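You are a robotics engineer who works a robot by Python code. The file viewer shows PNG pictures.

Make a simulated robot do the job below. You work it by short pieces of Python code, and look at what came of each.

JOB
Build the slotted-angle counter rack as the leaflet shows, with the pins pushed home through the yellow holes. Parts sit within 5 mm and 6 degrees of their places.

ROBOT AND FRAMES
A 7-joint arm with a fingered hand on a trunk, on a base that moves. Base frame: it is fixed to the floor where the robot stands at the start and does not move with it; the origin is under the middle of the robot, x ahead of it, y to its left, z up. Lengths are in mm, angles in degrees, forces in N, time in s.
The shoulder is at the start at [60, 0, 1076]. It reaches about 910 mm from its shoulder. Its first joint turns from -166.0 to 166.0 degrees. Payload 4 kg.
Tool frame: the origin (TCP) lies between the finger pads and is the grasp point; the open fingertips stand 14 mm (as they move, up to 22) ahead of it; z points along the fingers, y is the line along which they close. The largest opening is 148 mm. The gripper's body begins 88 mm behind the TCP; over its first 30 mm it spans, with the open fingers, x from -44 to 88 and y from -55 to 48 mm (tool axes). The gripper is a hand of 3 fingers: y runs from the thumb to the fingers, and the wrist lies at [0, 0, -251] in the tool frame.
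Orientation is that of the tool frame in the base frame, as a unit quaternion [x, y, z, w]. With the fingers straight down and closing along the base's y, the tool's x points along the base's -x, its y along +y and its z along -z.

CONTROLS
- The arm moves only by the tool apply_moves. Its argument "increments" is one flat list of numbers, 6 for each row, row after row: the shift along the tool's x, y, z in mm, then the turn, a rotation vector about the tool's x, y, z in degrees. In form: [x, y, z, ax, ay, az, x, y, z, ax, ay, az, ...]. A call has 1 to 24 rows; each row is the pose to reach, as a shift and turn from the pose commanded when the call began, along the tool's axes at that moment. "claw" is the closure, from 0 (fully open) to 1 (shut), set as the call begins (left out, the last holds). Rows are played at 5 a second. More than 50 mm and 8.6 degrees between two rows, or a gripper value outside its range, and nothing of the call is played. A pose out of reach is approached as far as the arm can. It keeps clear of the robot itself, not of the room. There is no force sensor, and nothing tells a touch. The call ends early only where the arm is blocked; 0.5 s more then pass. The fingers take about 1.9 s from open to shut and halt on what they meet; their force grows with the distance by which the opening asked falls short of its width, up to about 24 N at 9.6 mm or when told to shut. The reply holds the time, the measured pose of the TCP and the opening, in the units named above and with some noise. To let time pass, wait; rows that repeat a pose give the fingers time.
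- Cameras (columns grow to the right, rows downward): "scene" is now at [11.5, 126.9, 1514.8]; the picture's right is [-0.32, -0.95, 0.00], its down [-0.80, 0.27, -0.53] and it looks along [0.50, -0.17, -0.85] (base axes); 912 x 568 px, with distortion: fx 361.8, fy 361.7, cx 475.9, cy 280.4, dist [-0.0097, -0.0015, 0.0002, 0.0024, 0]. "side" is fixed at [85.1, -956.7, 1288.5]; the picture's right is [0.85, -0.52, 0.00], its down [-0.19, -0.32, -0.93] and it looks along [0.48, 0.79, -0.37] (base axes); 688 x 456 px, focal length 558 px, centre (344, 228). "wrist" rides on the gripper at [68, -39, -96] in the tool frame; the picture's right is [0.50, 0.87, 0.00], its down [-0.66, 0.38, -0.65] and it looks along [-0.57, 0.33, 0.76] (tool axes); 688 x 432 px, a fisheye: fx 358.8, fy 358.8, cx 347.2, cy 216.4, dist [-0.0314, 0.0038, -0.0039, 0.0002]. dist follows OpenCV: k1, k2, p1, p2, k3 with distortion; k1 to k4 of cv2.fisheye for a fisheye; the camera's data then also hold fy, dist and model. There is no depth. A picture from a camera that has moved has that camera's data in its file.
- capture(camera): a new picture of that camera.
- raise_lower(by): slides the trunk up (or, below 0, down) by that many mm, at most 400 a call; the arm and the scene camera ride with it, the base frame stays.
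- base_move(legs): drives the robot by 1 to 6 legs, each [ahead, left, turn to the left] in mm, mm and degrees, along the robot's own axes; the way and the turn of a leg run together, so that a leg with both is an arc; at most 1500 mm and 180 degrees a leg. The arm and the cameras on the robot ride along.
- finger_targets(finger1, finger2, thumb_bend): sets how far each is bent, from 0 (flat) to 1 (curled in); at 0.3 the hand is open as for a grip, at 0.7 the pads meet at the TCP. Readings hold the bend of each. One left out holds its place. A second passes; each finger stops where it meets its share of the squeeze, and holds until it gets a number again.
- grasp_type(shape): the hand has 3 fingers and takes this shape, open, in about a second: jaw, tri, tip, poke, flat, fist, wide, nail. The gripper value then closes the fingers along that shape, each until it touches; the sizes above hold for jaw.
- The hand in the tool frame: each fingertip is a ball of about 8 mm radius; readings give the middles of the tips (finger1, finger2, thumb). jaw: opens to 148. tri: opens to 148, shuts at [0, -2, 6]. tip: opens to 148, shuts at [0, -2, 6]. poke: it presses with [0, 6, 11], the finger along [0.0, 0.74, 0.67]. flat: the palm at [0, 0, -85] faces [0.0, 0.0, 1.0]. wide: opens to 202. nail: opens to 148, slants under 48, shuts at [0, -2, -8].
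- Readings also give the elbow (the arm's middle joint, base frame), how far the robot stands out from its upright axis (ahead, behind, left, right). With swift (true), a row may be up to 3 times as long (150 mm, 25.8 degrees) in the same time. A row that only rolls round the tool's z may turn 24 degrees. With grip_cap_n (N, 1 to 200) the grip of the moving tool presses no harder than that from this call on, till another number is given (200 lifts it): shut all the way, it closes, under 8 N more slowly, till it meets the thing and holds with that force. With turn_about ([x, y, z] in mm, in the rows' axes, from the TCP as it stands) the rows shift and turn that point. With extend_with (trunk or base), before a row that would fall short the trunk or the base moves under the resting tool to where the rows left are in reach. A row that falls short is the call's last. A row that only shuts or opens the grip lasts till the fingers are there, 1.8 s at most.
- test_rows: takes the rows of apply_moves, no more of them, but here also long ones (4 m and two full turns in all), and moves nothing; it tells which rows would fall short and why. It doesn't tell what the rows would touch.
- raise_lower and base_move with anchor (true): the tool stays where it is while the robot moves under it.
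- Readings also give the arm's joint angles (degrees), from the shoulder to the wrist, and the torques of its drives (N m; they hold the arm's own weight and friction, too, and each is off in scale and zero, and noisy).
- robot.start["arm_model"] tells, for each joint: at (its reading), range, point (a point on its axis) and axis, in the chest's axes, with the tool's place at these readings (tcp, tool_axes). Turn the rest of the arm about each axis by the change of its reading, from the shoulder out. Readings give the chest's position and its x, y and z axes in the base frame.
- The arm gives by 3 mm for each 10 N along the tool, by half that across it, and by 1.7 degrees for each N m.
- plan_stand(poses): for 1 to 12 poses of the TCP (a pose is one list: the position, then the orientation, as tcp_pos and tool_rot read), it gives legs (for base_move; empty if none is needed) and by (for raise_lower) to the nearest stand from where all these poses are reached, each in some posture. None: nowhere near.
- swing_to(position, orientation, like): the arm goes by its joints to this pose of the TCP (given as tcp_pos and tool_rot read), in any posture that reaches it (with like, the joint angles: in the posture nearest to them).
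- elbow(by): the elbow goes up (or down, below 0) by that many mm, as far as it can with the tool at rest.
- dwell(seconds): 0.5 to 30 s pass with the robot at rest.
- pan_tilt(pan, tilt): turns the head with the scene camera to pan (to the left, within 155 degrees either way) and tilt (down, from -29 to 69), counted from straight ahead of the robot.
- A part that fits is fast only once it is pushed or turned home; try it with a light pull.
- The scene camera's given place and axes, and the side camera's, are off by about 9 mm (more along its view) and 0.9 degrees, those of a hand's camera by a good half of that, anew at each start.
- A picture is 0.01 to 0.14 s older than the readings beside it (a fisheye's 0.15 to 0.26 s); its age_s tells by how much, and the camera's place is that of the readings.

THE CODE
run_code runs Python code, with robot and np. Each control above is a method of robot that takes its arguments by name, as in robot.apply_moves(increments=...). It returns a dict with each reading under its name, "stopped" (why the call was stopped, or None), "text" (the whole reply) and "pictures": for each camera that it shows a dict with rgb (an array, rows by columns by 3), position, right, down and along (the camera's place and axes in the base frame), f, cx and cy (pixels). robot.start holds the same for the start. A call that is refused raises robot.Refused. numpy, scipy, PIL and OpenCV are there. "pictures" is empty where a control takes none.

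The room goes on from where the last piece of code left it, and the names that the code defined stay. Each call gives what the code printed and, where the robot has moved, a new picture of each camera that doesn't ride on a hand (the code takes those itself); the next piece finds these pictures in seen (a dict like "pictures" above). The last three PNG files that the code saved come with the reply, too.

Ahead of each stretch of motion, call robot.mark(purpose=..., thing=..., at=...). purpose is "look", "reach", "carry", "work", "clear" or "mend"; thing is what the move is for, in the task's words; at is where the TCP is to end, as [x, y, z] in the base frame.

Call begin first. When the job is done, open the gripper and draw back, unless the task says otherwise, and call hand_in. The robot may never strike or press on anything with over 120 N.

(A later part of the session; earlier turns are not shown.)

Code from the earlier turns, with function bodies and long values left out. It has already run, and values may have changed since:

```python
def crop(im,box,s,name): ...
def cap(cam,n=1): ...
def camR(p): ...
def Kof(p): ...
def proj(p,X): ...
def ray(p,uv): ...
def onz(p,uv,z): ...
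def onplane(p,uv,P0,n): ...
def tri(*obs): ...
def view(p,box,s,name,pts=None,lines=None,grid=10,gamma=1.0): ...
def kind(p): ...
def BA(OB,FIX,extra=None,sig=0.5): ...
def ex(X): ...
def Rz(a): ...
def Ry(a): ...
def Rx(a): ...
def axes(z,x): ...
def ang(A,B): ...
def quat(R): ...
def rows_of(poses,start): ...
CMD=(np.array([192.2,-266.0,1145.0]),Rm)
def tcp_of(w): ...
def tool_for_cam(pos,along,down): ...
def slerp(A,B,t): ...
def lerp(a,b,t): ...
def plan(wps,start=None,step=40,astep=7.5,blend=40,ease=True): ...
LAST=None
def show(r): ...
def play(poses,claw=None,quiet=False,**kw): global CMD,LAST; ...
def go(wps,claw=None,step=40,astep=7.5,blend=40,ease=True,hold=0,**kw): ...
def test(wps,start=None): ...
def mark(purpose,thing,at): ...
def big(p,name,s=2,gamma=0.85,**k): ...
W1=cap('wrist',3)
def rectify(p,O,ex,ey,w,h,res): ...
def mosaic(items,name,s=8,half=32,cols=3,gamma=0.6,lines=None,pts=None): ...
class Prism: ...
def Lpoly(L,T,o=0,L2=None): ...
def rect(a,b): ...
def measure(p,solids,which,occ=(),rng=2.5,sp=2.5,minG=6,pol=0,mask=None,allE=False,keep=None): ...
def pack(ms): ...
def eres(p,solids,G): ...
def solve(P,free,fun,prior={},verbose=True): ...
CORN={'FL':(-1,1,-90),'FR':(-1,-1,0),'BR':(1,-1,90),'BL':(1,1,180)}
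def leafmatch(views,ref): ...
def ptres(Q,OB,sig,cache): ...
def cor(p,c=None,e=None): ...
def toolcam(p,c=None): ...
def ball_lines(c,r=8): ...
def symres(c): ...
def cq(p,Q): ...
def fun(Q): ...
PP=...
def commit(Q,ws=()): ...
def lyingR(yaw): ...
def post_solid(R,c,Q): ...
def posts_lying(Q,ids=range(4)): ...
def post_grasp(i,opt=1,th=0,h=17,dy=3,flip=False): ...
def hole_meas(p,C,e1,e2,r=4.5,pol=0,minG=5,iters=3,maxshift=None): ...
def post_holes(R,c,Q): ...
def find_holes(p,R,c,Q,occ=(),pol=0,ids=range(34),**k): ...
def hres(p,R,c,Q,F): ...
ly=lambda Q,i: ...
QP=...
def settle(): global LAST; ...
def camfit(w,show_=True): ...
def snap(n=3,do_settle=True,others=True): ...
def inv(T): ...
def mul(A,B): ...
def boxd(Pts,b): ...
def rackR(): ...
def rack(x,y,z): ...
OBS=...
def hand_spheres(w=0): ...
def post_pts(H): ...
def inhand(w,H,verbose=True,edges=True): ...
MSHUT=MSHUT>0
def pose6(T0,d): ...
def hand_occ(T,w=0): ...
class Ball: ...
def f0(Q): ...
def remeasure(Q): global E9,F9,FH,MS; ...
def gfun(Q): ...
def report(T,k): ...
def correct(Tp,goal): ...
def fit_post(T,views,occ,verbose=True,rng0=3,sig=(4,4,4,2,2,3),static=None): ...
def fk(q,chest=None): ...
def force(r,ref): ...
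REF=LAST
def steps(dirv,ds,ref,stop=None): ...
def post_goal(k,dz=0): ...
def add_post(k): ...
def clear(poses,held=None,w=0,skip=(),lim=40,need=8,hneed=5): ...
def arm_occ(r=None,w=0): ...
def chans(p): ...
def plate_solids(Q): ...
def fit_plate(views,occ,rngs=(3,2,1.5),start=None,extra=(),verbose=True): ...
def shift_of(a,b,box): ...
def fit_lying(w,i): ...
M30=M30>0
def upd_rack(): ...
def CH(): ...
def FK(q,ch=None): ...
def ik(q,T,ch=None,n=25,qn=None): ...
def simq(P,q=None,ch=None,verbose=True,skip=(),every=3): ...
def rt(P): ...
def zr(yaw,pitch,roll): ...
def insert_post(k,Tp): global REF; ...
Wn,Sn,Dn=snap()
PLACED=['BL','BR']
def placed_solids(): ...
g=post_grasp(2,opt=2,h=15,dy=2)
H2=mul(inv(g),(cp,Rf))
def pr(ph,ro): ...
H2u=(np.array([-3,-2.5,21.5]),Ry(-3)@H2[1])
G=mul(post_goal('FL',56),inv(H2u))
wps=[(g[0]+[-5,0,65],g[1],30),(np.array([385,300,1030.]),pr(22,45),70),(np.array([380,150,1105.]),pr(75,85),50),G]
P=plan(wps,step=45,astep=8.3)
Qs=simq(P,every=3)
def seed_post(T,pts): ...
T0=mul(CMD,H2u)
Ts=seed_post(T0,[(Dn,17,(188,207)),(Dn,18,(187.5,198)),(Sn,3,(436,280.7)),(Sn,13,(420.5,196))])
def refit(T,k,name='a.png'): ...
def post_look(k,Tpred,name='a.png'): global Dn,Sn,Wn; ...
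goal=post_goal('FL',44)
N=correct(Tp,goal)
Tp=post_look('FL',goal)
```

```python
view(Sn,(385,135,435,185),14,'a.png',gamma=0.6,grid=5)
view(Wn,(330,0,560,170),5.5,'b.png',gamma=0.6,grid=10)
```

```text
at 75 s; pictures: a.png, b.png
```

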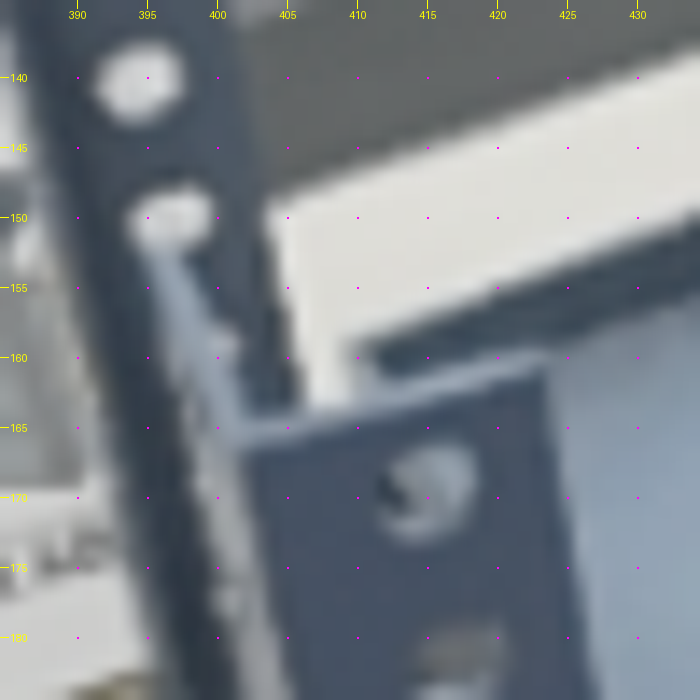

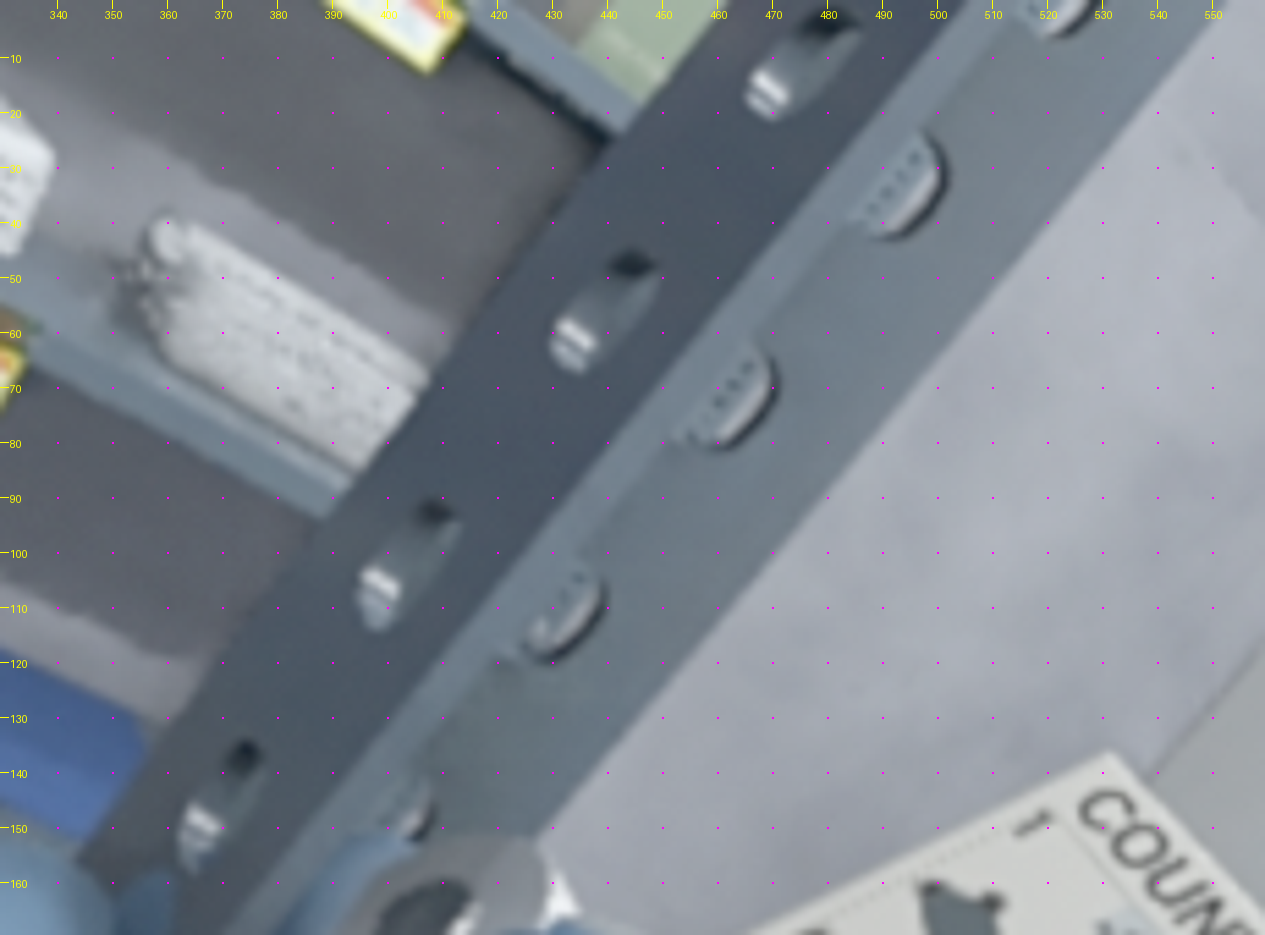

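```python
def line_res(p,A,B,uvs):
    n=np.cross(A-p['position'],B-p['position']); n/=np.linalg.norm(n); return (ray(p,uvs)@n)*p['f']
def fit_post(T,views,occ,verbose=True,rng0=2,sig=(4,4,4,2,2,3),static=None,mp=(),ml=()):
    Q=dict(QP); Q['d']=np.zeros(6); Q['_w']=np.zeros(3); views=[cor(p) for p in views]; mp=[(cor(p),x,uv) for p,x,uv in mp]; ml=[(cor(p),x,uv) for p,x,uv in ml]
    for it in range(4):
        R_,c_=pose6(T,Q['d']); cw=lambda p:c_+(Q['_w'] if kind(p)=='wrist' else 0); oc=lambda p:(list(occ) if kind(p)!='wrist' else [])+list(static or [])
        F=[(p,find_holes(p,R_,cw(p),Q,occ=oc(p))) for p in views if not(ml and kind(p)=='wrist')]
        E=[(p,pack(measure(p,{0:post_solid(R_,cw(p),Q)},[0],occ=oc(p),rng=(rng0 if it==0 else 1.5)*(2.5 if kind(p)=='wrist' else 1),pol=0 if kind(p)=='wrist' else 1,sp=4 if kind(p)!='wrist' else 8,minG=8))) for p in views if not(ml and kind(p)=='wrist')]
        if it==0 and (mp or ml): F=[];E=[]
        def f(Q):
            R_,c_=pose6(T,Q['d']); cw=lambda p:c_+(Q['_w'] if kind(p)=='wrist' else 0)
            return np.concatenate([hres(p,R_,cw(p),Q,x)/(0.3 if kind(p)!='wrist' else 0.6) for p,x in F]+[eres(p,{0:post_solid(R_,cw(p),Q)},G)/(0.6 if kind(p)!='wrist' else 0.9) for p,G in E]
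              +[(proj(p,cw(p)+R_@np.array(x,float))[0]-uv)/0.3 for p,x,uv in mp]+[line_res(p,cw(p)+R_@[x[0],x[1],-100],cw(p)+R_@[x[0],x[1],100],uv)/0.6 for p,x,uv in ml])
        Q=solve(Q,['d','_w'],f,prior={'d':(0,np.array(sig,float)),'_w':(0,0.7)},verbose=verbose and it==3)
    if verbose: print('  holes',[len(x) for p,x in F],'edges',[sum(len(g[0]) for g in G.values()) for p,G in E],'wrist shift',Q['_w'])
    R_,c_=pose6(T,Q['d']); return (c_,R_)
def refit(T,k,name='a.png',**kw):
    T=fit_post(T,[Wn,Sn,Dn],arm_occ(),static=[s for n,s in plate_solids(PP).items() if n!='plate']+placed_solids(),**kw); report(T,k)
    sx,sy,a=CORN[k]; L=post_solid(T[1],T[0],QP).lines()+plate_solids(PP)[k].lines()
    mosaic([(cor(Sn),rack(85*sx,150*sy,55)),(cor(Dn),rack(85*sx,150*sy,55)),(cor(Wn),rack(85*sx,150*sy,55)),(cor(Sn),T[0]+[0,0,150]),(cor(Dn),T[0]+[0,0,150]),(cor(Wn),CMD[0]+[0,0,30])],name,s=6,half=32,gamma=0.6,lines=L)
    return T
Tp=refit((goal[0],goal[1]@Rz(2.5)),'FL',mp=[(Sn,(1,1,170),(401.5,165.7)),(Sn,(28,1,170),(423.2,159.8)),(Sn,(1,28,170),(395.8,152))],
  ml=[(Wn,(0,0),[(461,0),(407.5,69),(388,93.5),(344,156)]),(Wn,(28,0),[(505,0),(450,66),(410,116.5),(370,168)]),(Wn,(2,28),[(553,0),(490,75),(427,151)])])
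```

```text
n 82 rms 0.88
   d [1.29, 1.59, 0.32, -0.62, -0.41, -1.61] +- [0.17, 0.27, 0.36, 0.1, 0.07, 0.26]
  holes [3, 2] edges [34, 12] wrist shift [-0.5  0.6  0. ]
FL foot corner off (rack x,y,z) [-0.2 -2.5 44.3] tipB [ 0.3 -2.5 44.5] tipA [-0.2 -2.  44. ] rot [-0.42, 0.61, 0.89]
at 75 s; pictures: a.png
```

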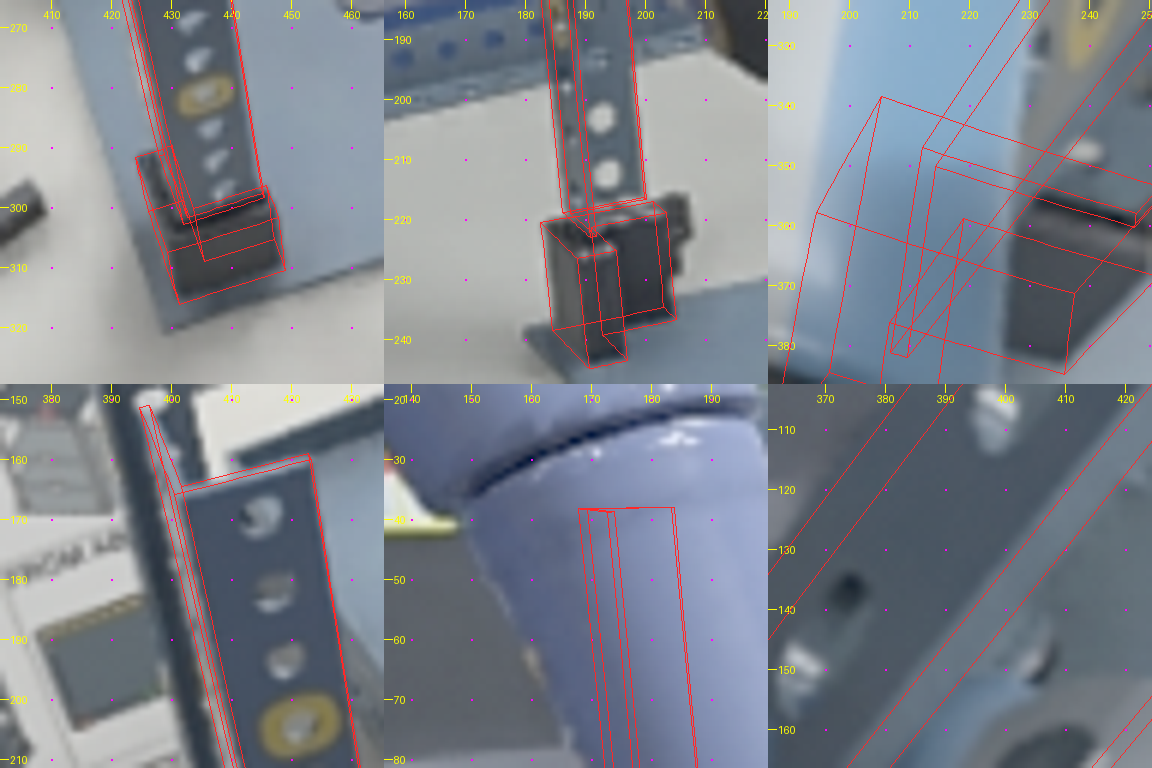

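```python
ML=[(Wn,(0,0),[(461,0),(407.5,69),(388,93.5),(344,156)]),(Wn,(28,0),[(505,0),(450,66),(410,116.5),(370,168)]),(Wn,(2,28),[(553,0),(490,75),(427,151)])]
ok=insert_post('FL',(Tp[0]+[0,0.6,0],Tp[1]))
Wn,Sn,Dn=snap(); Wn['mask']=MSHUT; print(force(LAST,REF))
T=fit_post(post_goal('FL',0),[Sn,Dn],arm_occ(),static=[s for n,s in plate_solids(PP).items() if n!='plate']+placed_solids(),sig=(2,2,4,1,1,.5)); report(T,'FL')
L=post_solid(T[1],T[0],QP).lines(); mosaic([(cor(Sn),rack(-85,150,55)),(cor(Dn),rack(-85,150,55)),(cor(Sn),T[0]+[0,0,150])],'a.png',s=6,half=32,gamma=0.6,lines=L)
```

```text
in the mouth [-0.7 -5.4 34.3] [-3.2 -1.5  9.7]
CAUGHT
snap: cam-cmd [-2.8 -2.   9.1] read-cmd [-3.1 -1.3  9.7] rot [0.71, -0.01, 0.14]
[-0.8 -4.8 34.6]
n 59 rms 1.20
   d [2.55, -2.32, 0.68, 0.86, 0.83, -0.6] +- [0.24, 0.37, 0.43, 0.16, 0.13, 0.46]
  holes [3, 2] edges [32, 8] wrist shift [0. 0. 0.]
FL foot corner off (rack x,y,z) [ 0.2 -0.1  0.7] tipB [-0.1 -0.1  0.3] tipA [ 0.2 -0.4  1.1] rot [0.83, -0.86, -0.6]
at 77 s; pictures: scene, side, a.png
```

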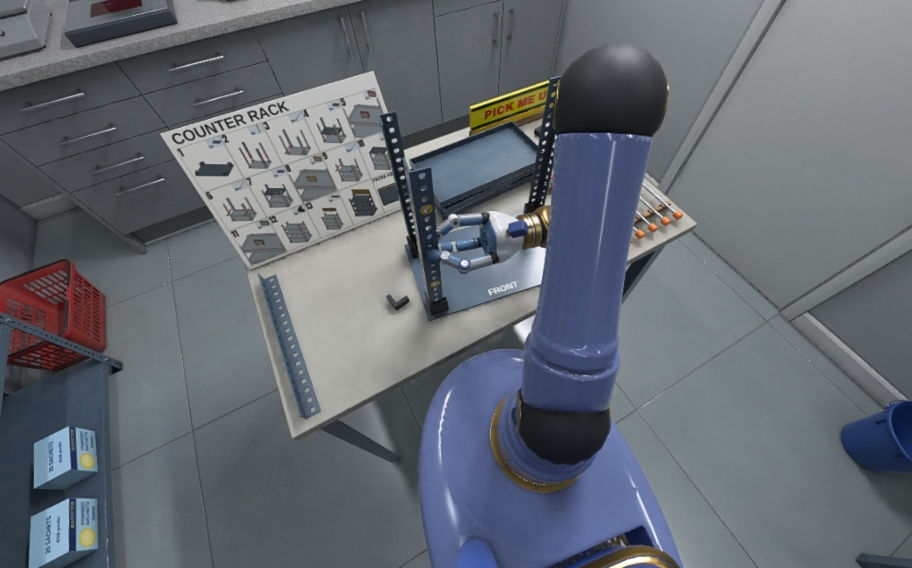

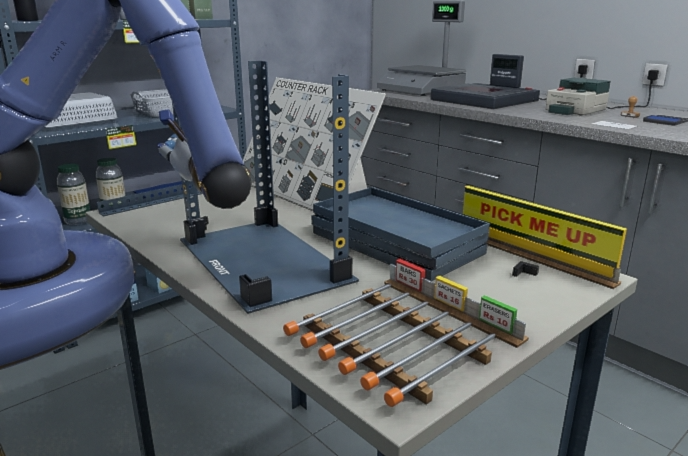

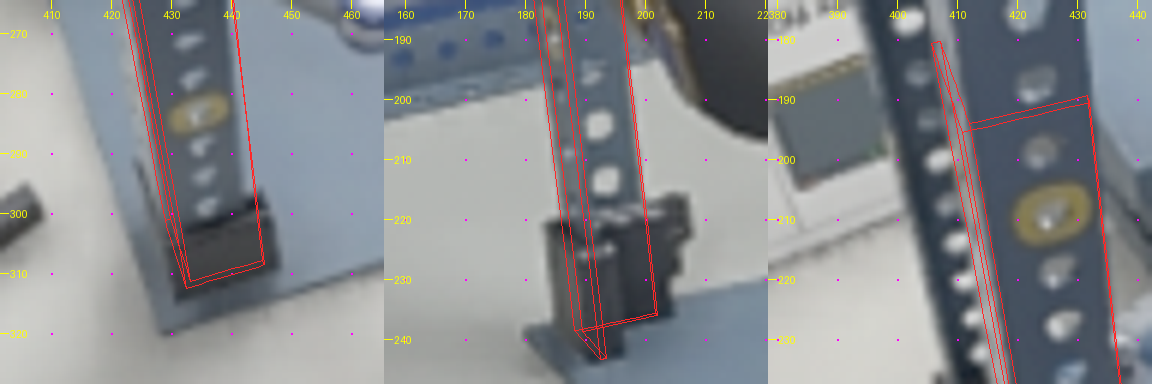

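```python
Wc,Sc,Dc=Wn,Sn,Dn
mark('mend','post 3',CMD[0]+[0,0,17]); go([(CMD[0]+[0,0,17],CMD[1])],step=8)
Wn,Sn,Dn=snap(); Wn['mask']=MSHUT; print(force(LAST,REF))
L=plate_solids(PP)['FL'].lines()
mosaic([(Sn,(436,295)),(Dn,(192,222)),(Wn,(238,358)),(Sc,(436,295)),(Dc,(192,222)),(Wc,(238,358))],'a.png',s=10,half=24,gamma=0.6)
view(Wn,(330,0,560,170),4,'b.png',gamma=0.6,grid=10); view(Sn,(385,135,435,185),10,'c.png',gamma=0.6,grid=5)
```

```text
t 78.6 stopped None tcp [ 356.6   80.6 1071.9] err [ 0.8 -0.3 -0.2] rot err [0.  0.  0.1] w 4.0 
  q [24.1, 30.2, -6.8, 131.6, 64.3, 105.7, -78.2] tq [-0.29, -11.17, -0.12, -2.91, 0.34, 1.5, -0.04] 
  tips [[6.4, 5.1, 3.5], [-3.1, 4.1, 4.6], [0.4, -6.3, 4.5]] elbow [241.4, -86.3, 1352.7] chest [-0.4, 0.3, 1077.2]
snap: cam-cmd [-0.6  0.1  0.7] read-cmd [ 0.7 -0.3 -0.1] rot [-0.05, 0.0, 0.16]
[-0.2 -1.3 -0.1]
at 79 s; pictures: scene, side, a.png, b.png, c.png
```

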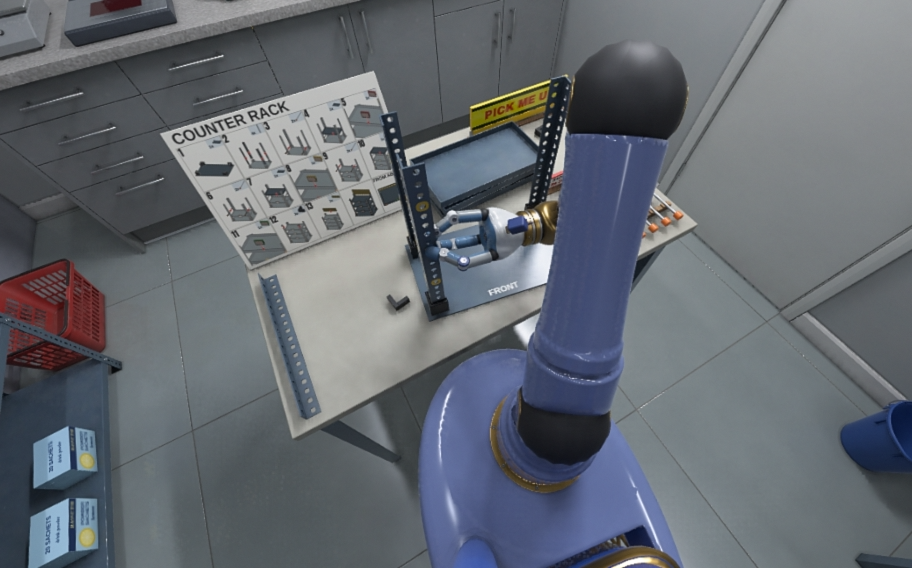

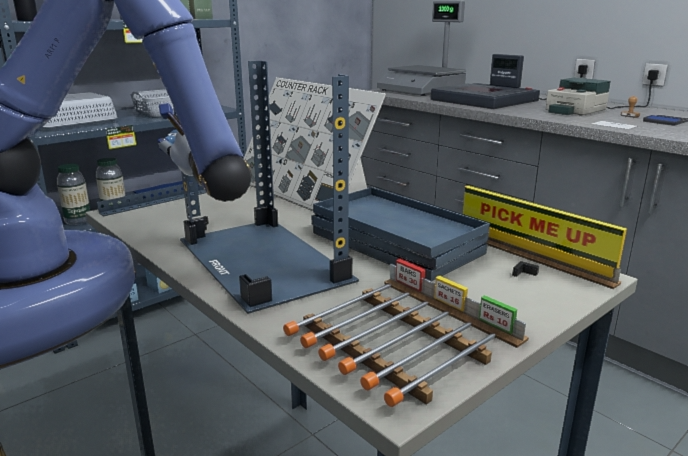

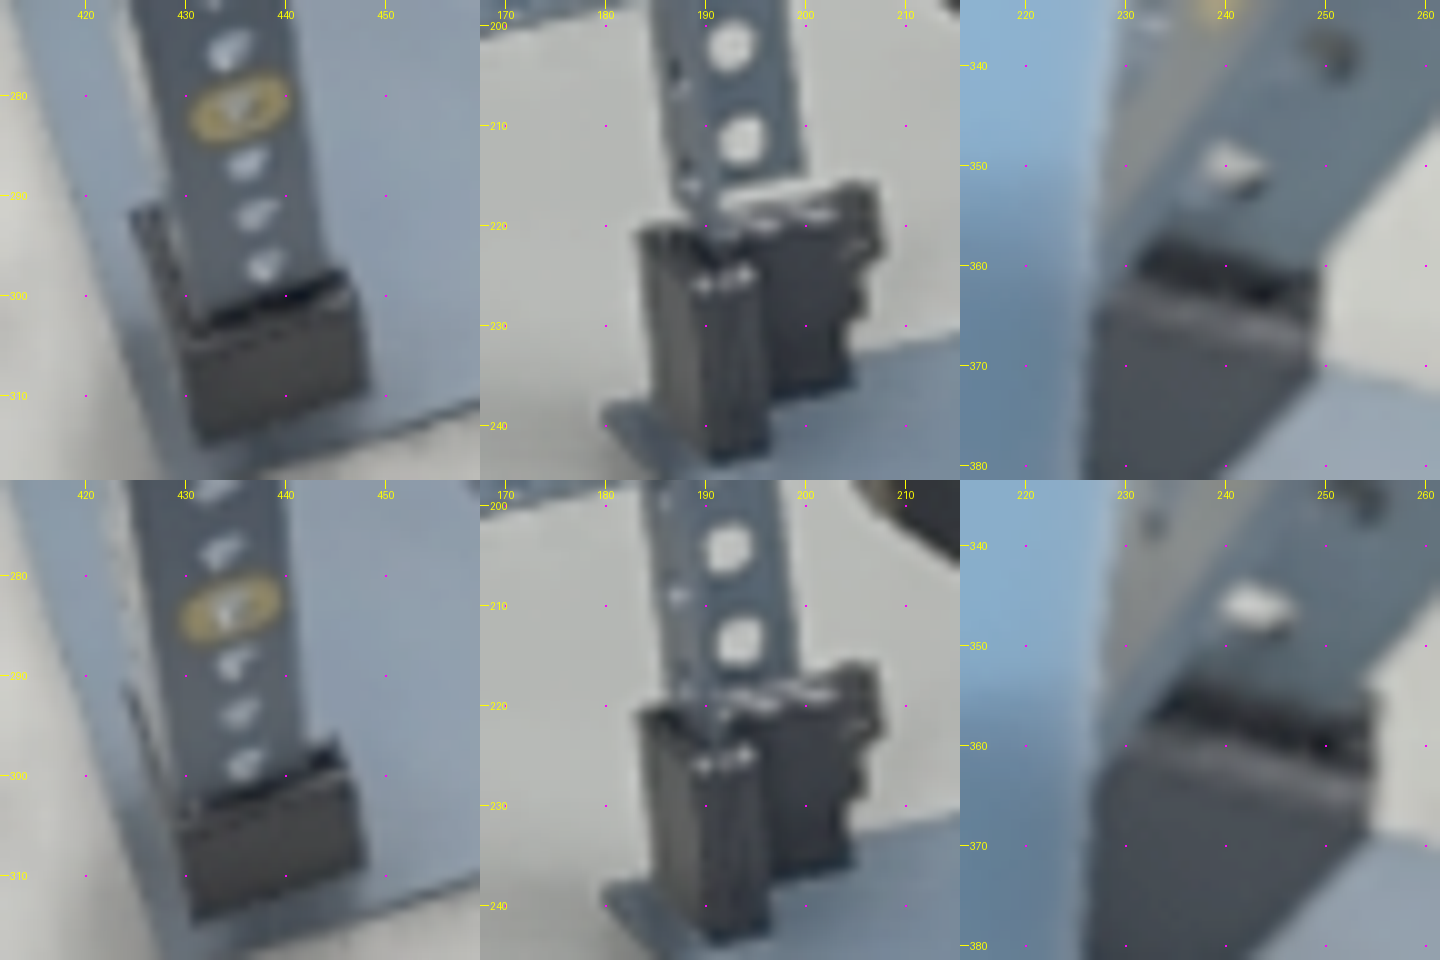

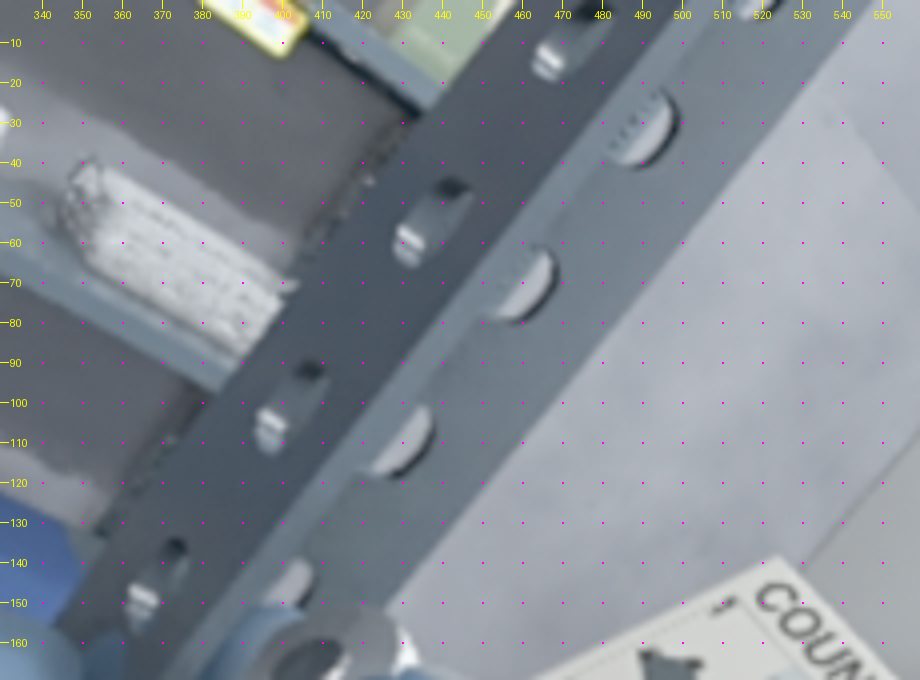

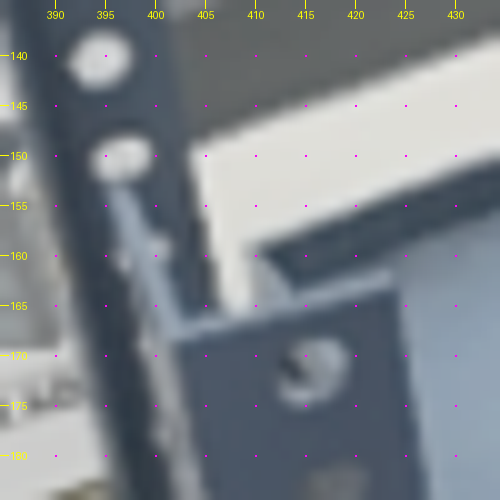

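```python
mp=[(Sn,(1,1,170),(402.2,167.6)),(Sn,(28,1,170),(423.6,162)),(Sn,(1,28,170),(396,153)),
    (Sn,(28,0,-170),(444.4,297.8)),(Sn,(0,0,-170),(431.2,302.2)),(Sn,(15.9,0,-100),(435.4,281.3)),
    (Dn,(2,28,-170),(200.2,215.1)),(Dn,(1,15.9,-160),(193.6,211.3)),(Dn,(1,15.9,-140),(192.6,202.0)),(Wn,(1,15.9,-160),(241,350.5))]
ml=[(Wn,(0,0),[(458,0),(435,28),(402,72),(384,96.5),(342,156)]),(Wn,(28,0),[(498,0),(460,48),(410,113),(368,168)]),(Wn,(2,28),[(546.5,0),(486,76),(425,151)])]
Tp=refit(post_goal('FL',45),'FL',mp=mp,ml=ml)
for p,x,uv in mp: print(kind(p),x,proj(cor(p),Tp[0]+Tp[1]@np.array(x,float))[0]-uv)
for vs in ([Sn],[Dn]): fit_plate(vs,arm_occ(),extra=placed_solids()+[post_solid(Tp[1],Tp[0],QP)])
L=plate_solids(PP)['FL'].lines()+post_solid(Tp[1],Tp[0],QP).lines()
mosaic([(cor(Sn),(436,298)),(cor(Dn),(192,222)),(cor(Wn),(238,362))],'a.png',s=10,half=24,gamma=0.6,lines=L)
```

```text
n 102 rms 1.09
   d [0.94, -0.76, 1.59, 0.4, -0.56, -0.27] +- [0.14, 0.23, 0.26, 0.07, 0.06, 0.25]
  holes [3, 2] edges [41, 10] wrist shift [-0.3  0.8 -0. ]
FL foot corner off (rack x,y,z) [ 0.4 -2.6 46.6] tipB [ 0.3 -2.6 46.9] tipA [ 0.4 -2.7 46.8] rot [-0.56, -0.4, -0.27]
scene (1, 1, 170) [-0.6  0.1]
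scene (28, 1, 170) [0.2 0.2]
scene (1, 28, 170) [0.4 0.1]
scene (28, 0, -170) [ 1.  -0.1]
scene (0, 0, -170) [ 0.7 -0.3]
scene (15.9, 0, -100) [0.8 0.3]
side (2, 28, -170) [ 0.2 -0.2]
side (1, 15.9, -160) [ 0.2 -0.1]
side (1, 15.9, -140) [ 0.1 -0.2]
wrist (1, 15.9, -160) [-4.1  1. ]
n 77 rms 0.66
   pl [446.0, -56.45, 1.0] +- [0.24, 0.2, 0.13]
n 155 rms 0.42
   pl [446.34, -56.12, 1.2] +- [0.12, 0.21, 0.05]
at 79 s; pictures: a.png
```

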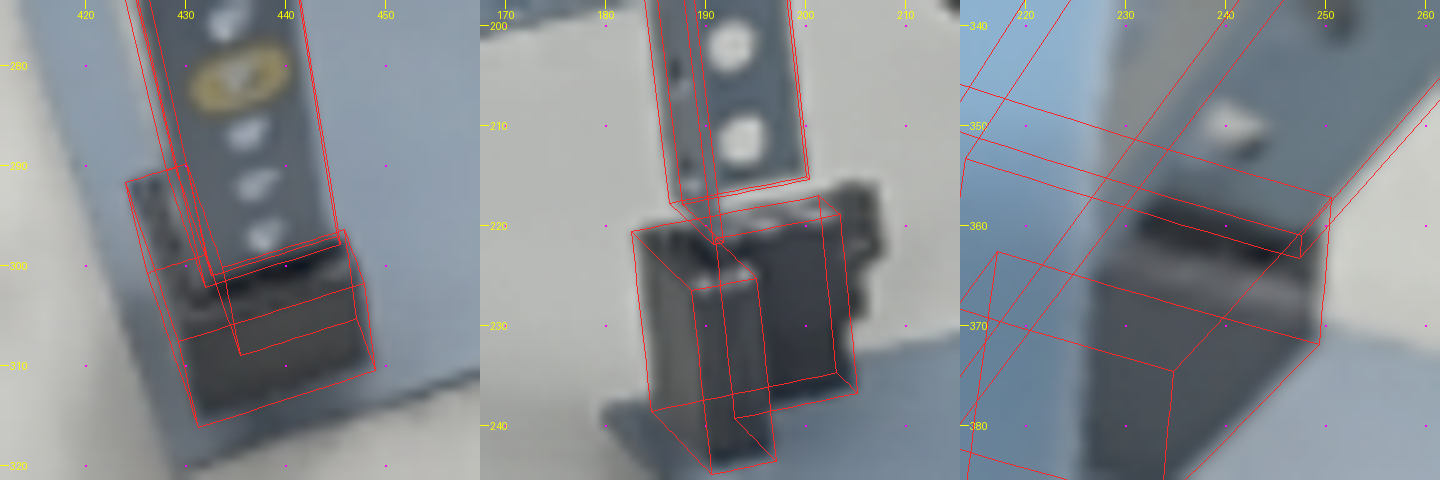

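```python
REF=LAST; mark('work','post 3',CMD[0]+[0,0,-50])
play([(CMD[0]+[-0.7,0.4,-4],CMD[1])],quiet=True)
F=steps((0,0,-1),[5,9,14],REF,stop=4)
if F[2]<4:
    r=go([(CMD[0]+[0,0,-32],CMD[1])],step=7); print(force(r,REF))
```

```text
cmd 5.0 moved 5.1 F [ 0.1 -0.3  0.3] t 80.2
cmd 9.0 moved 8.4 F [ 0.2 -0.3  0.5] t 80.8
cmd 14.0 moved 14.3 F [ 0.7 -0.4  0.6] t 81.3
t 82.9 stopped None tcp [ 354.2   80.5 1025.3] err [-0.9 -0.8  3.2] rot err [ 0.3 -0.1  0.1] w 4.0 
  q [24.7, 38.8, -6.0, 130.6, 63.3, 102.8, -85.4] tq [-0.22, -7.73, -2.1, -2.03, -0.82, -2.95, -0.09] 
  tips [[6.4, 5.1, 3.5], [-3.1, 4.1, 4.6], [-0.2, -4.7, 4.0]] elbow [277.0, -104.5, 1316.7] chest [-0.3, 0.2, 1076.2]
[ 2.3 -0.  18.2]
at 83 s; pictures: scene, side
```

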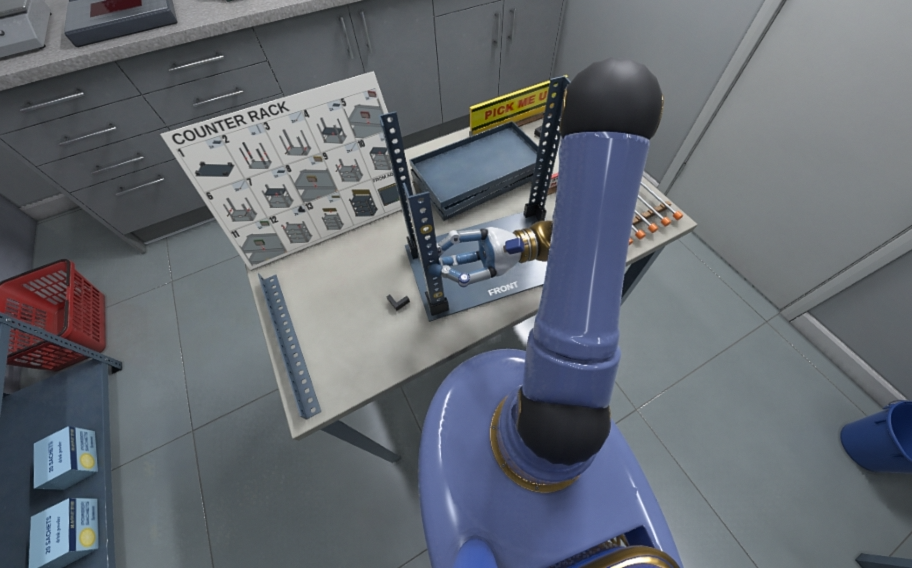

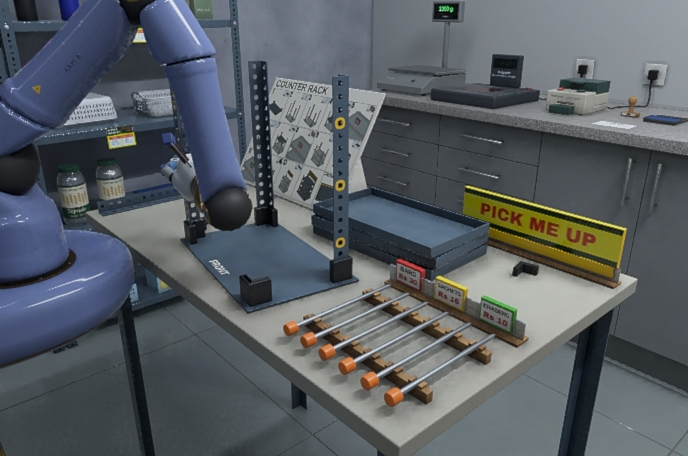

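```python
q=toolcam(W1)
def joint(uv,a,off):
    d=np.array([np.cos(np.radians(a)),np.sin(np.radians(a)),0]); n=np.array([d[1],-d[0],0])*np.sign(off)
    X=onplane(q,uv,n*abs(off),n)[0]; return np.round([X@d,X[2]],1).tolist()
for nm,f,t in [('open',[(560.6,110),(582,187.5)],[(131.8,109.2),(115.7,185.8)]),('w30',[(443.5,146),(517,192)],[(265,162),(173,190)]),('shut',[(401,166.5),(471.5,206.5)],[(309,183),(220,203)])]:
    print(nm,'finger',joint(f[0],30,10),joint(f[1],30,11),'thumb',joint(t[0],-90,-10),joint(t[1],-90,-12))
```

```text
open finger [77.4, -17.8] [66.2, -49.5] thumb [77.8, -17.7] [65.0, -49.4]
w30 finger [39.7, -10.8] [51.9, -42.5] thumb [33.5, -15.3] [52.6, -43.3]
shut finger [25.1, -11.6] [40.4, -40.9] thumb [18.8, -16.0] [41.0, -41.1]
at 83 s; pictures: none, as the robot has not moved
```

```python
def hand_spheres(w=0):
    r=7.5+w/2; S=[((0,0,-112),48),((0,0,-160),34),((0,0,-200),38),((0,0,-251),39),((72,-42,-104),22)]
    for a in (30,150,-90):
        c,s=np.cos(np.radians(a)),np.sin(np.radians(a)); f=lambda v:np.interp(w,[0,30,148,202],v)
        d=(f([25,39.7,77.4,104]),f([-11.6,-11,-18,-28])) if a>0 else (f([19,33.5,77.8,104]),f([-16,-15.3,-18,-28])); m=(f([40.5,52,66,80]),f([-41,-43,-49.5,-57]))
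        for (rr,z),rad in [((r,f([6,6,6,-12])),9.5),(d,11),(((d[0]+m[0])/2,(d[1]+m[1])/2),10),(m,13),(((m[0]+38)/2,-66),12)]: S.append(((rr*c,rr*s,z),rad))
    return np.array([s[0] for s in S],float),np.array([s[1] for s in S],float)
def simq(P,q=None,ch=None,verbose=True,skip=(),every=3):
    q=np.array(LAST['joint angles'] if q is None else q); out=[]; res={}
    for n,T in enumerate(P):
        q,e=ik(q,T,ch); out.append(q); C,pts,axs=FK(q,ch)
        S_=np.r_[np.linspace(pts[3],pts[4],3),np.linspace(pts[4],pts[5],8)]; rad=np.r_[[52]*3,np.linspace(50,39,8)]
        for nm,b in OBS.items():
            if nm in('trunk','column') or nm in skip: continue
            d=(boxd(S_,b)-rad).min()
            if d<res.get(nm,(50,))[0]: res[nm]=(round(d),n)
        if verbose and (n%every==0 or n==len(P)-1 or e>1): print(n,np.round(q).astype(int),'err %.1f'%e,'elbow',np.round(pts[3]))
    print('forearm clearance',res,'max q4 %.0f'%np.array(out)[:,3].max()); return np.array(out)
add_post('FL'); PLACED.append('FL'); del OBS['lie3']; LY=[3]
up=(CMD[0]+[0,0,3],CMD[1])
g=post_grasp(3,th=36,h=19,dy=2.5); g=(g[0]-Rz(10.7)[:,0]*8,g[1]); hov=(g[0]+[0,0,40],g[1])
back=(up[0]-CMD[1][:,2]*42,CMD[1])
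wps=[back+(15,),(np.array([285,5,1075.]),slerp(CMD[1],zr(0,0,0),0.6),40),(np.array([258,130,1085.]),zr(15,0,0),50),(np.array([300,330,1000.]),zr(12,20,0),70),hov]
P=plan(wps,start=up,step=45,astep=8.3); clear(P[2:],w=25,need=-99); Qs=simq(P,every=3)
Rp,cp=ly(QP,3); H3=mul(inv(g),(cp,Rp)); H3u=(H3[0],Ry(-3)@H3[1]@Rz(4)); G=mul(post_goal('FR',56),inv(H3u)); print(G[0],np.round(G[1],2).tolist())
clear([G,mul(post_goal('FR',0),inv(H3u))],need=-99)
```

```text
24 rows; clearances {('postFL', 'hand'): (13, 10.5, 13)}
0 [ 29  39  -5 128  60 103 -84] err 0.0 elbow [ 270. -120. 1313.]
3 [ 25  30 -10 122  47 103 -88] err 0.0 elbow [ 236.  -90. 1351.]
6 [ 10  18 -23 121  37 100 -94] err 0.0 elbow [ 189.  -37. 1387.]
9 [ -9   3 -33 122  25  91 -94] err 0.0 elbow [ 110.  -12. 1411.]
12 [-19 -12 -22 126  15  81 -86] err 0.0 elbow [  32.  -24. 1413.]
15 [-27 -19  -5 129   6  73 -77] err 0.0 elbow [  -4.  -36. 1407.]
18 [-33 -11  15 129  -3  55 -55] err 0.0 elbow [  29.   -9. 1413.]
21 [-38   9  27 123 -33  41 -15] err 0.0 elbow [ 114.   64. 1405.]
24 [-52  27  16 116 -69  37  21] err 0.0 elbow [ 166.  152. 1360.]
25 [-53  29  15 114 -73  37  25] err 0.0 elbow [ 170.  163. 1352.]
forearm clearance {} max q4 129
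[ 359.3 -192.7 1093. ] [[-0.03, -1.0, -0.04], [-0.54, 0.05, -0.84], [0.84, -0.0, -0.54]]
2 rows; clearances {('postFL', 'hand'): (18, 1.0, 3)}
at 83 s; pictures: none, as the robot has not moved
```

```python
wps=[back+(15,),(np.array([270,-5,1075.]),slerp(CMD[1],zr(0,0,0),0.6),35),(np.array([245,130,1090.]),zr(15,0,0),50),(np.array([290,330,1000.]),zr(12,20,0),70),hov]
P=plan(wps,start=up,step=45,astep=8.3); clear(P[2:],w=25,need=20); Qs=simq(P,verbose=False)
mark('clear','post 3',back[0]); play([up],claw=0.8,quiet=True); play([CMD],claw=0.8,quiet=True) if LAST['gripper_width']<24 else None
mark('reach','post 4',hov[0]); r=play(P,claw=0.885)
Wn,Sn,Dn=snap(); Wn['mask']=MSHUT|M30
p3,zt3=fit_lying(Wn,3); pl=fit_plate([Sn,Dn],arm_occ(),extra=placed_solids())
big(cor(Wn),'a.png',lines=posts_lying(QP,[3])[3].lines(),s=1.5)
```

```text
24 rows; clearances {('postFL', 'hand'): (27, 0.0, 5), ('column', 'hand'): (37, 14.0, 4)}
forearm clearance {} max q4 130
t 90.8 stopped None tcp [377.4 405.8 912.6] err [-1.  -1.2 -2.2] rot err [0.1 0.2 0.3] w 16.1 
  q [-30.6, 36.4, 43.4, 114.6, -84.8, 51.4, 29.2] tq [-0.06, -13.17, 2.69, -4.62, -0.46, 0.26, -0.02] 
  tips [[13.3, 7.9, 6.0], [-13.9, 9.0, 6.1], [0.0, -16.2, 5.5]] elbow [238.5, 136.3, 1331.7] chest [0.7, 0.1, 1077.0]
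snap: cam-cmd [-1.7  1.3 -0.4] read-cmd [-0.1 -0.8 -0.5] rot [0.09, 0.14, 0.2]
n 15 rms 0.71
   p3 [390.28, 408.14, 10.35] +- [0.32, 0.14, 0.09]
   zt 851.14 +- [0.27]
was [390.5 407.7  10.7]
n 188 rms 0.49
   pl [446.26, -56.25, 1.21] +- [0.12, 0.18, 0.05]
at 91 s; pictures: scene, side, a.png
```

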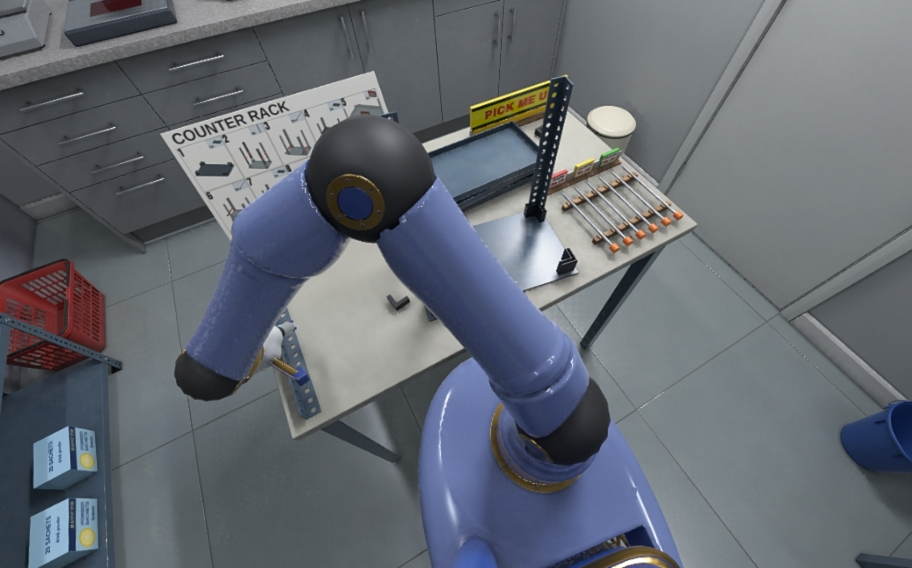

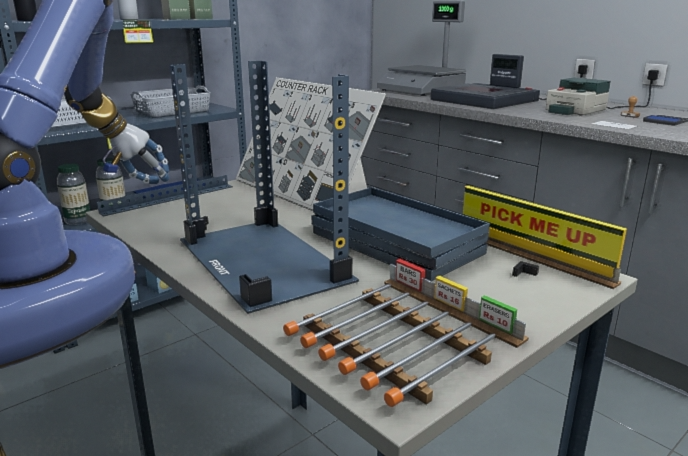

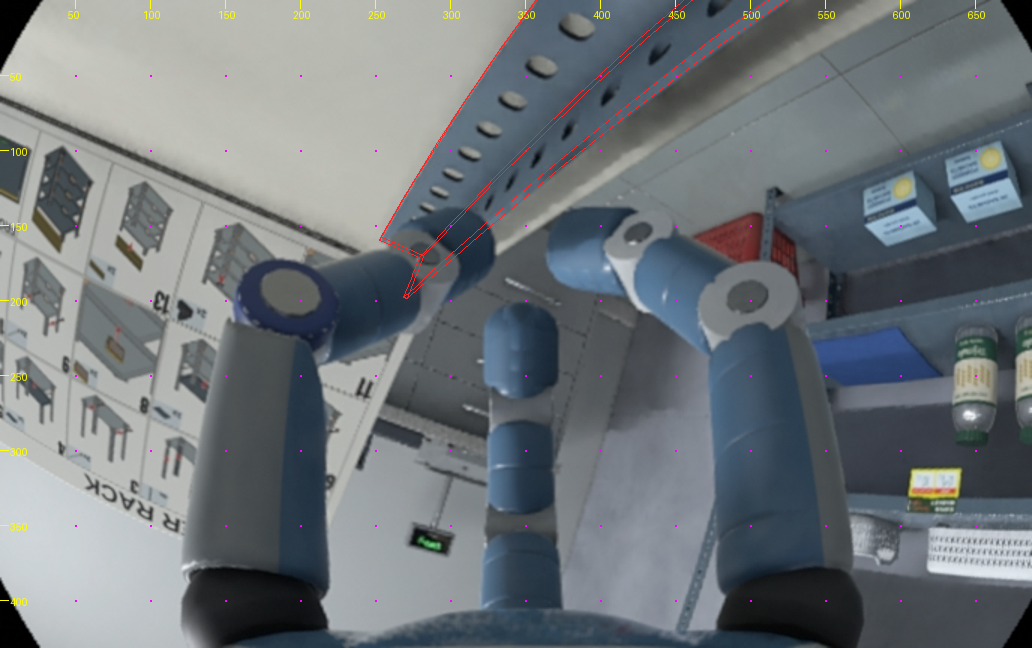

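```python
QP['p3']=np.array([390.4,408.0,10.55])
g=post_grasp(3,th=36,h=19.5,dy=3.6); g=(g[0]-Rz(10.7)[:,0]*8,g[1])
mark('reach','post 4',g[0]); REF=LAST; r=go([g],step=15); print(force(r,REF)); play([CMD],claw=1.0)
Rp,cp=ly(QP,3); H3=mul(inv(g),(cp,Rp)); H3u=(H3[0]+[0,1.5,0],Ry(-3)@H3[1]@Rz(3)); G=mul(post_goal('FR',56),inv(H3u))
print(ang(G[1],zr(-90,57,180)))
Wn=snap(others=False); Wn['mask']=MSHUT; big(cor(Wn),'a.png',lines=posts_lying(QP,[3])[3].lines(),s=1.5)
```

```text
t 92.6 stopped None tcp [377.8 408.4 874.6] err [-0.2  0.1 -0.7] rot err [0.1 0.2 0.3] w 16.1 
  q [-32.2, 42.0, 41.5, 114.5, -91.5, 51.9, 35.1] tq [-0.54, -13.89, 3.07, -4.13, -0.49, 0.34, 0.0] 
  tips [[13.3, 7.9, 6.0], [-13.9, 9.0, 6.1], [0.0, -16.2, 5.5]] elbow [253.5, 151.1, 1309.6] chest [0.7, 0.2, 1076.8]
[ 1.3  0.5 -2.2]
t 94.3 stopped None tcp [377.2 409.8 874.7] err [-0.8  1.5 -0.6] rot err [0.1 0.2 0.5] w 4.3 
  q [-32.3, 42.0, 41.5, 114.5, -91.4, 51.9, 35.2] tq [-0.66, -14.41, 3.22, -4.78, -0.57, 0.58, -0.01] 
  tips [[4.7, 4.4, 4.5], [-5.0, 3.7, 3.9], [0.6, -7.6, 4.9]] elbow [256.1, 149.4, 1309.3] chest [0.7, 0.2, 1076.8]
1.7994423355327838
snap: cam-cmd [-0.9  0.1  0.4] read-cmd [-0.8  1.5 -0.5] rot [0.19, 0.22, 0.35]
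at 95 s; pictures: scene, side, a.png
```

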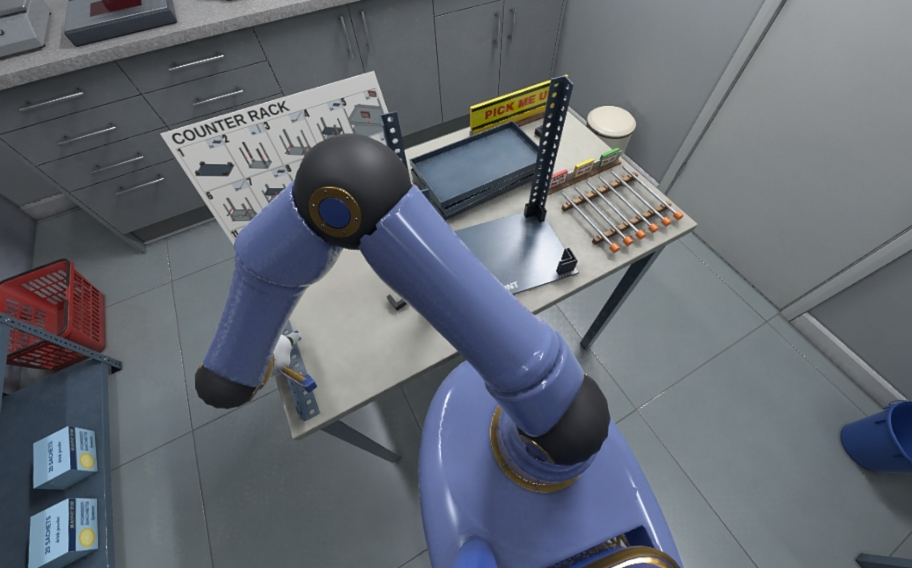

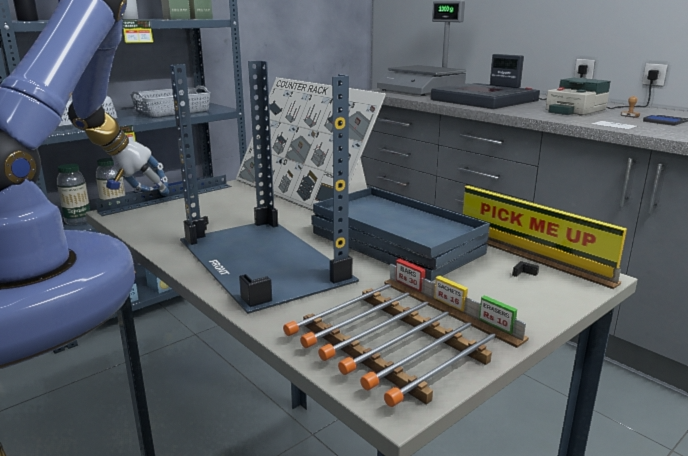

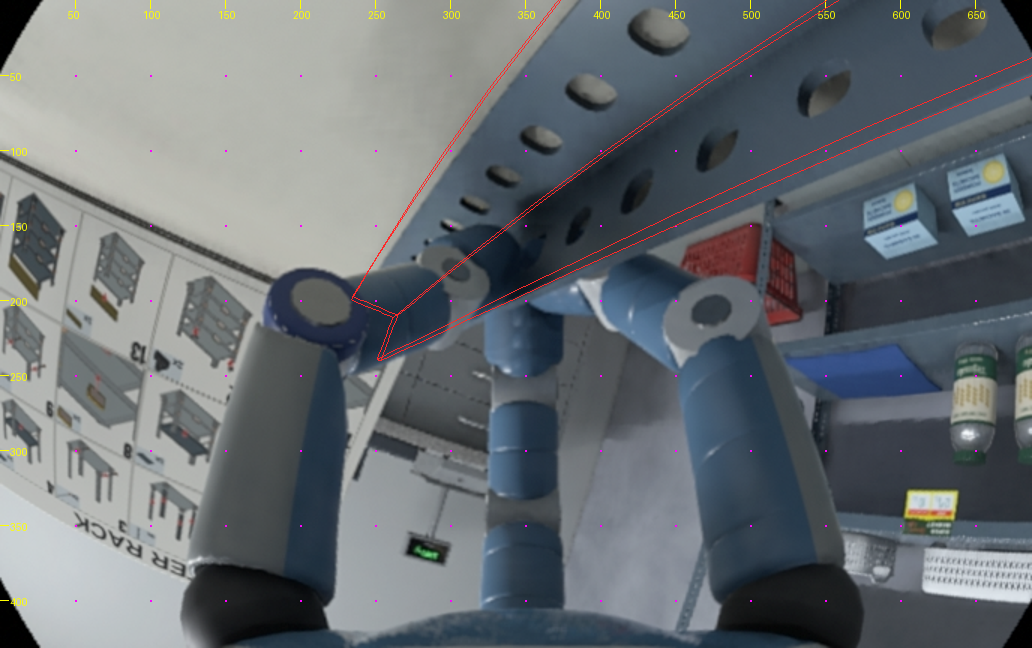

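```python
wps=[(g[0]+[-4,0,70],g[1],35),(np.array([320,365,1070.]),zr(50,0,0),80),(np.array([272,170,1165.]),zr(-90,42,180),60),(np.array([280,-110,1165.]),zr(-92,54,180),60),(G[0]+[0,0,30],G[1],20),G]
P=plan(wps,step=45,astep=8.3); clear(P[2:],post_pts(H3u),need=-99,hneed=-99); Qs=simq(P,every=3); rt(P)
```

```text
23 rows; clearances {('postFL', 'hand'): (24, 14.0, 18), ('sFR', 'held'): (18, 22.0)}
0 [-31  39  43 115 -88  52  32] err 0.0 elbow [ 247.  143. 1321.]
3 [-14  28  59 110 -56  52 -14] err 0.0 elbow [ 223.   72. 1365.]
6 [ -3  31  73  99 -37  71 -49] err 0.0 elbow [ 243.   44. 1359.]
9 [ -4  30  72  91 -28  93 -73] err 0.0 elbow [ 236.   46. 1363.]
12 [ -19   15   45   93  -21  106 -103] err 0.0 elbow [ 158.   60. 1396.]
15 [ -17    0   35  109  -26  107 -127] err 0.0 elbow [  81.   28. 1414.]
18 [ -22  -13   12  125  -38   99 -141] err 0.0 elbow [  20.   -8. 1413.]
21 [ -42  -12  -27  131  -57   89 -145] err 0.0 elbow [  43.  -38. 1413.]
24 [ -44    0  -40  131  -61   72 -142] err 0.0 elbow [  98.    3. 1413.]
forearm clearance {'postFL': (26, 24)} max q4 131
every row is in reach
at 95 s; pictures: scene, side
```

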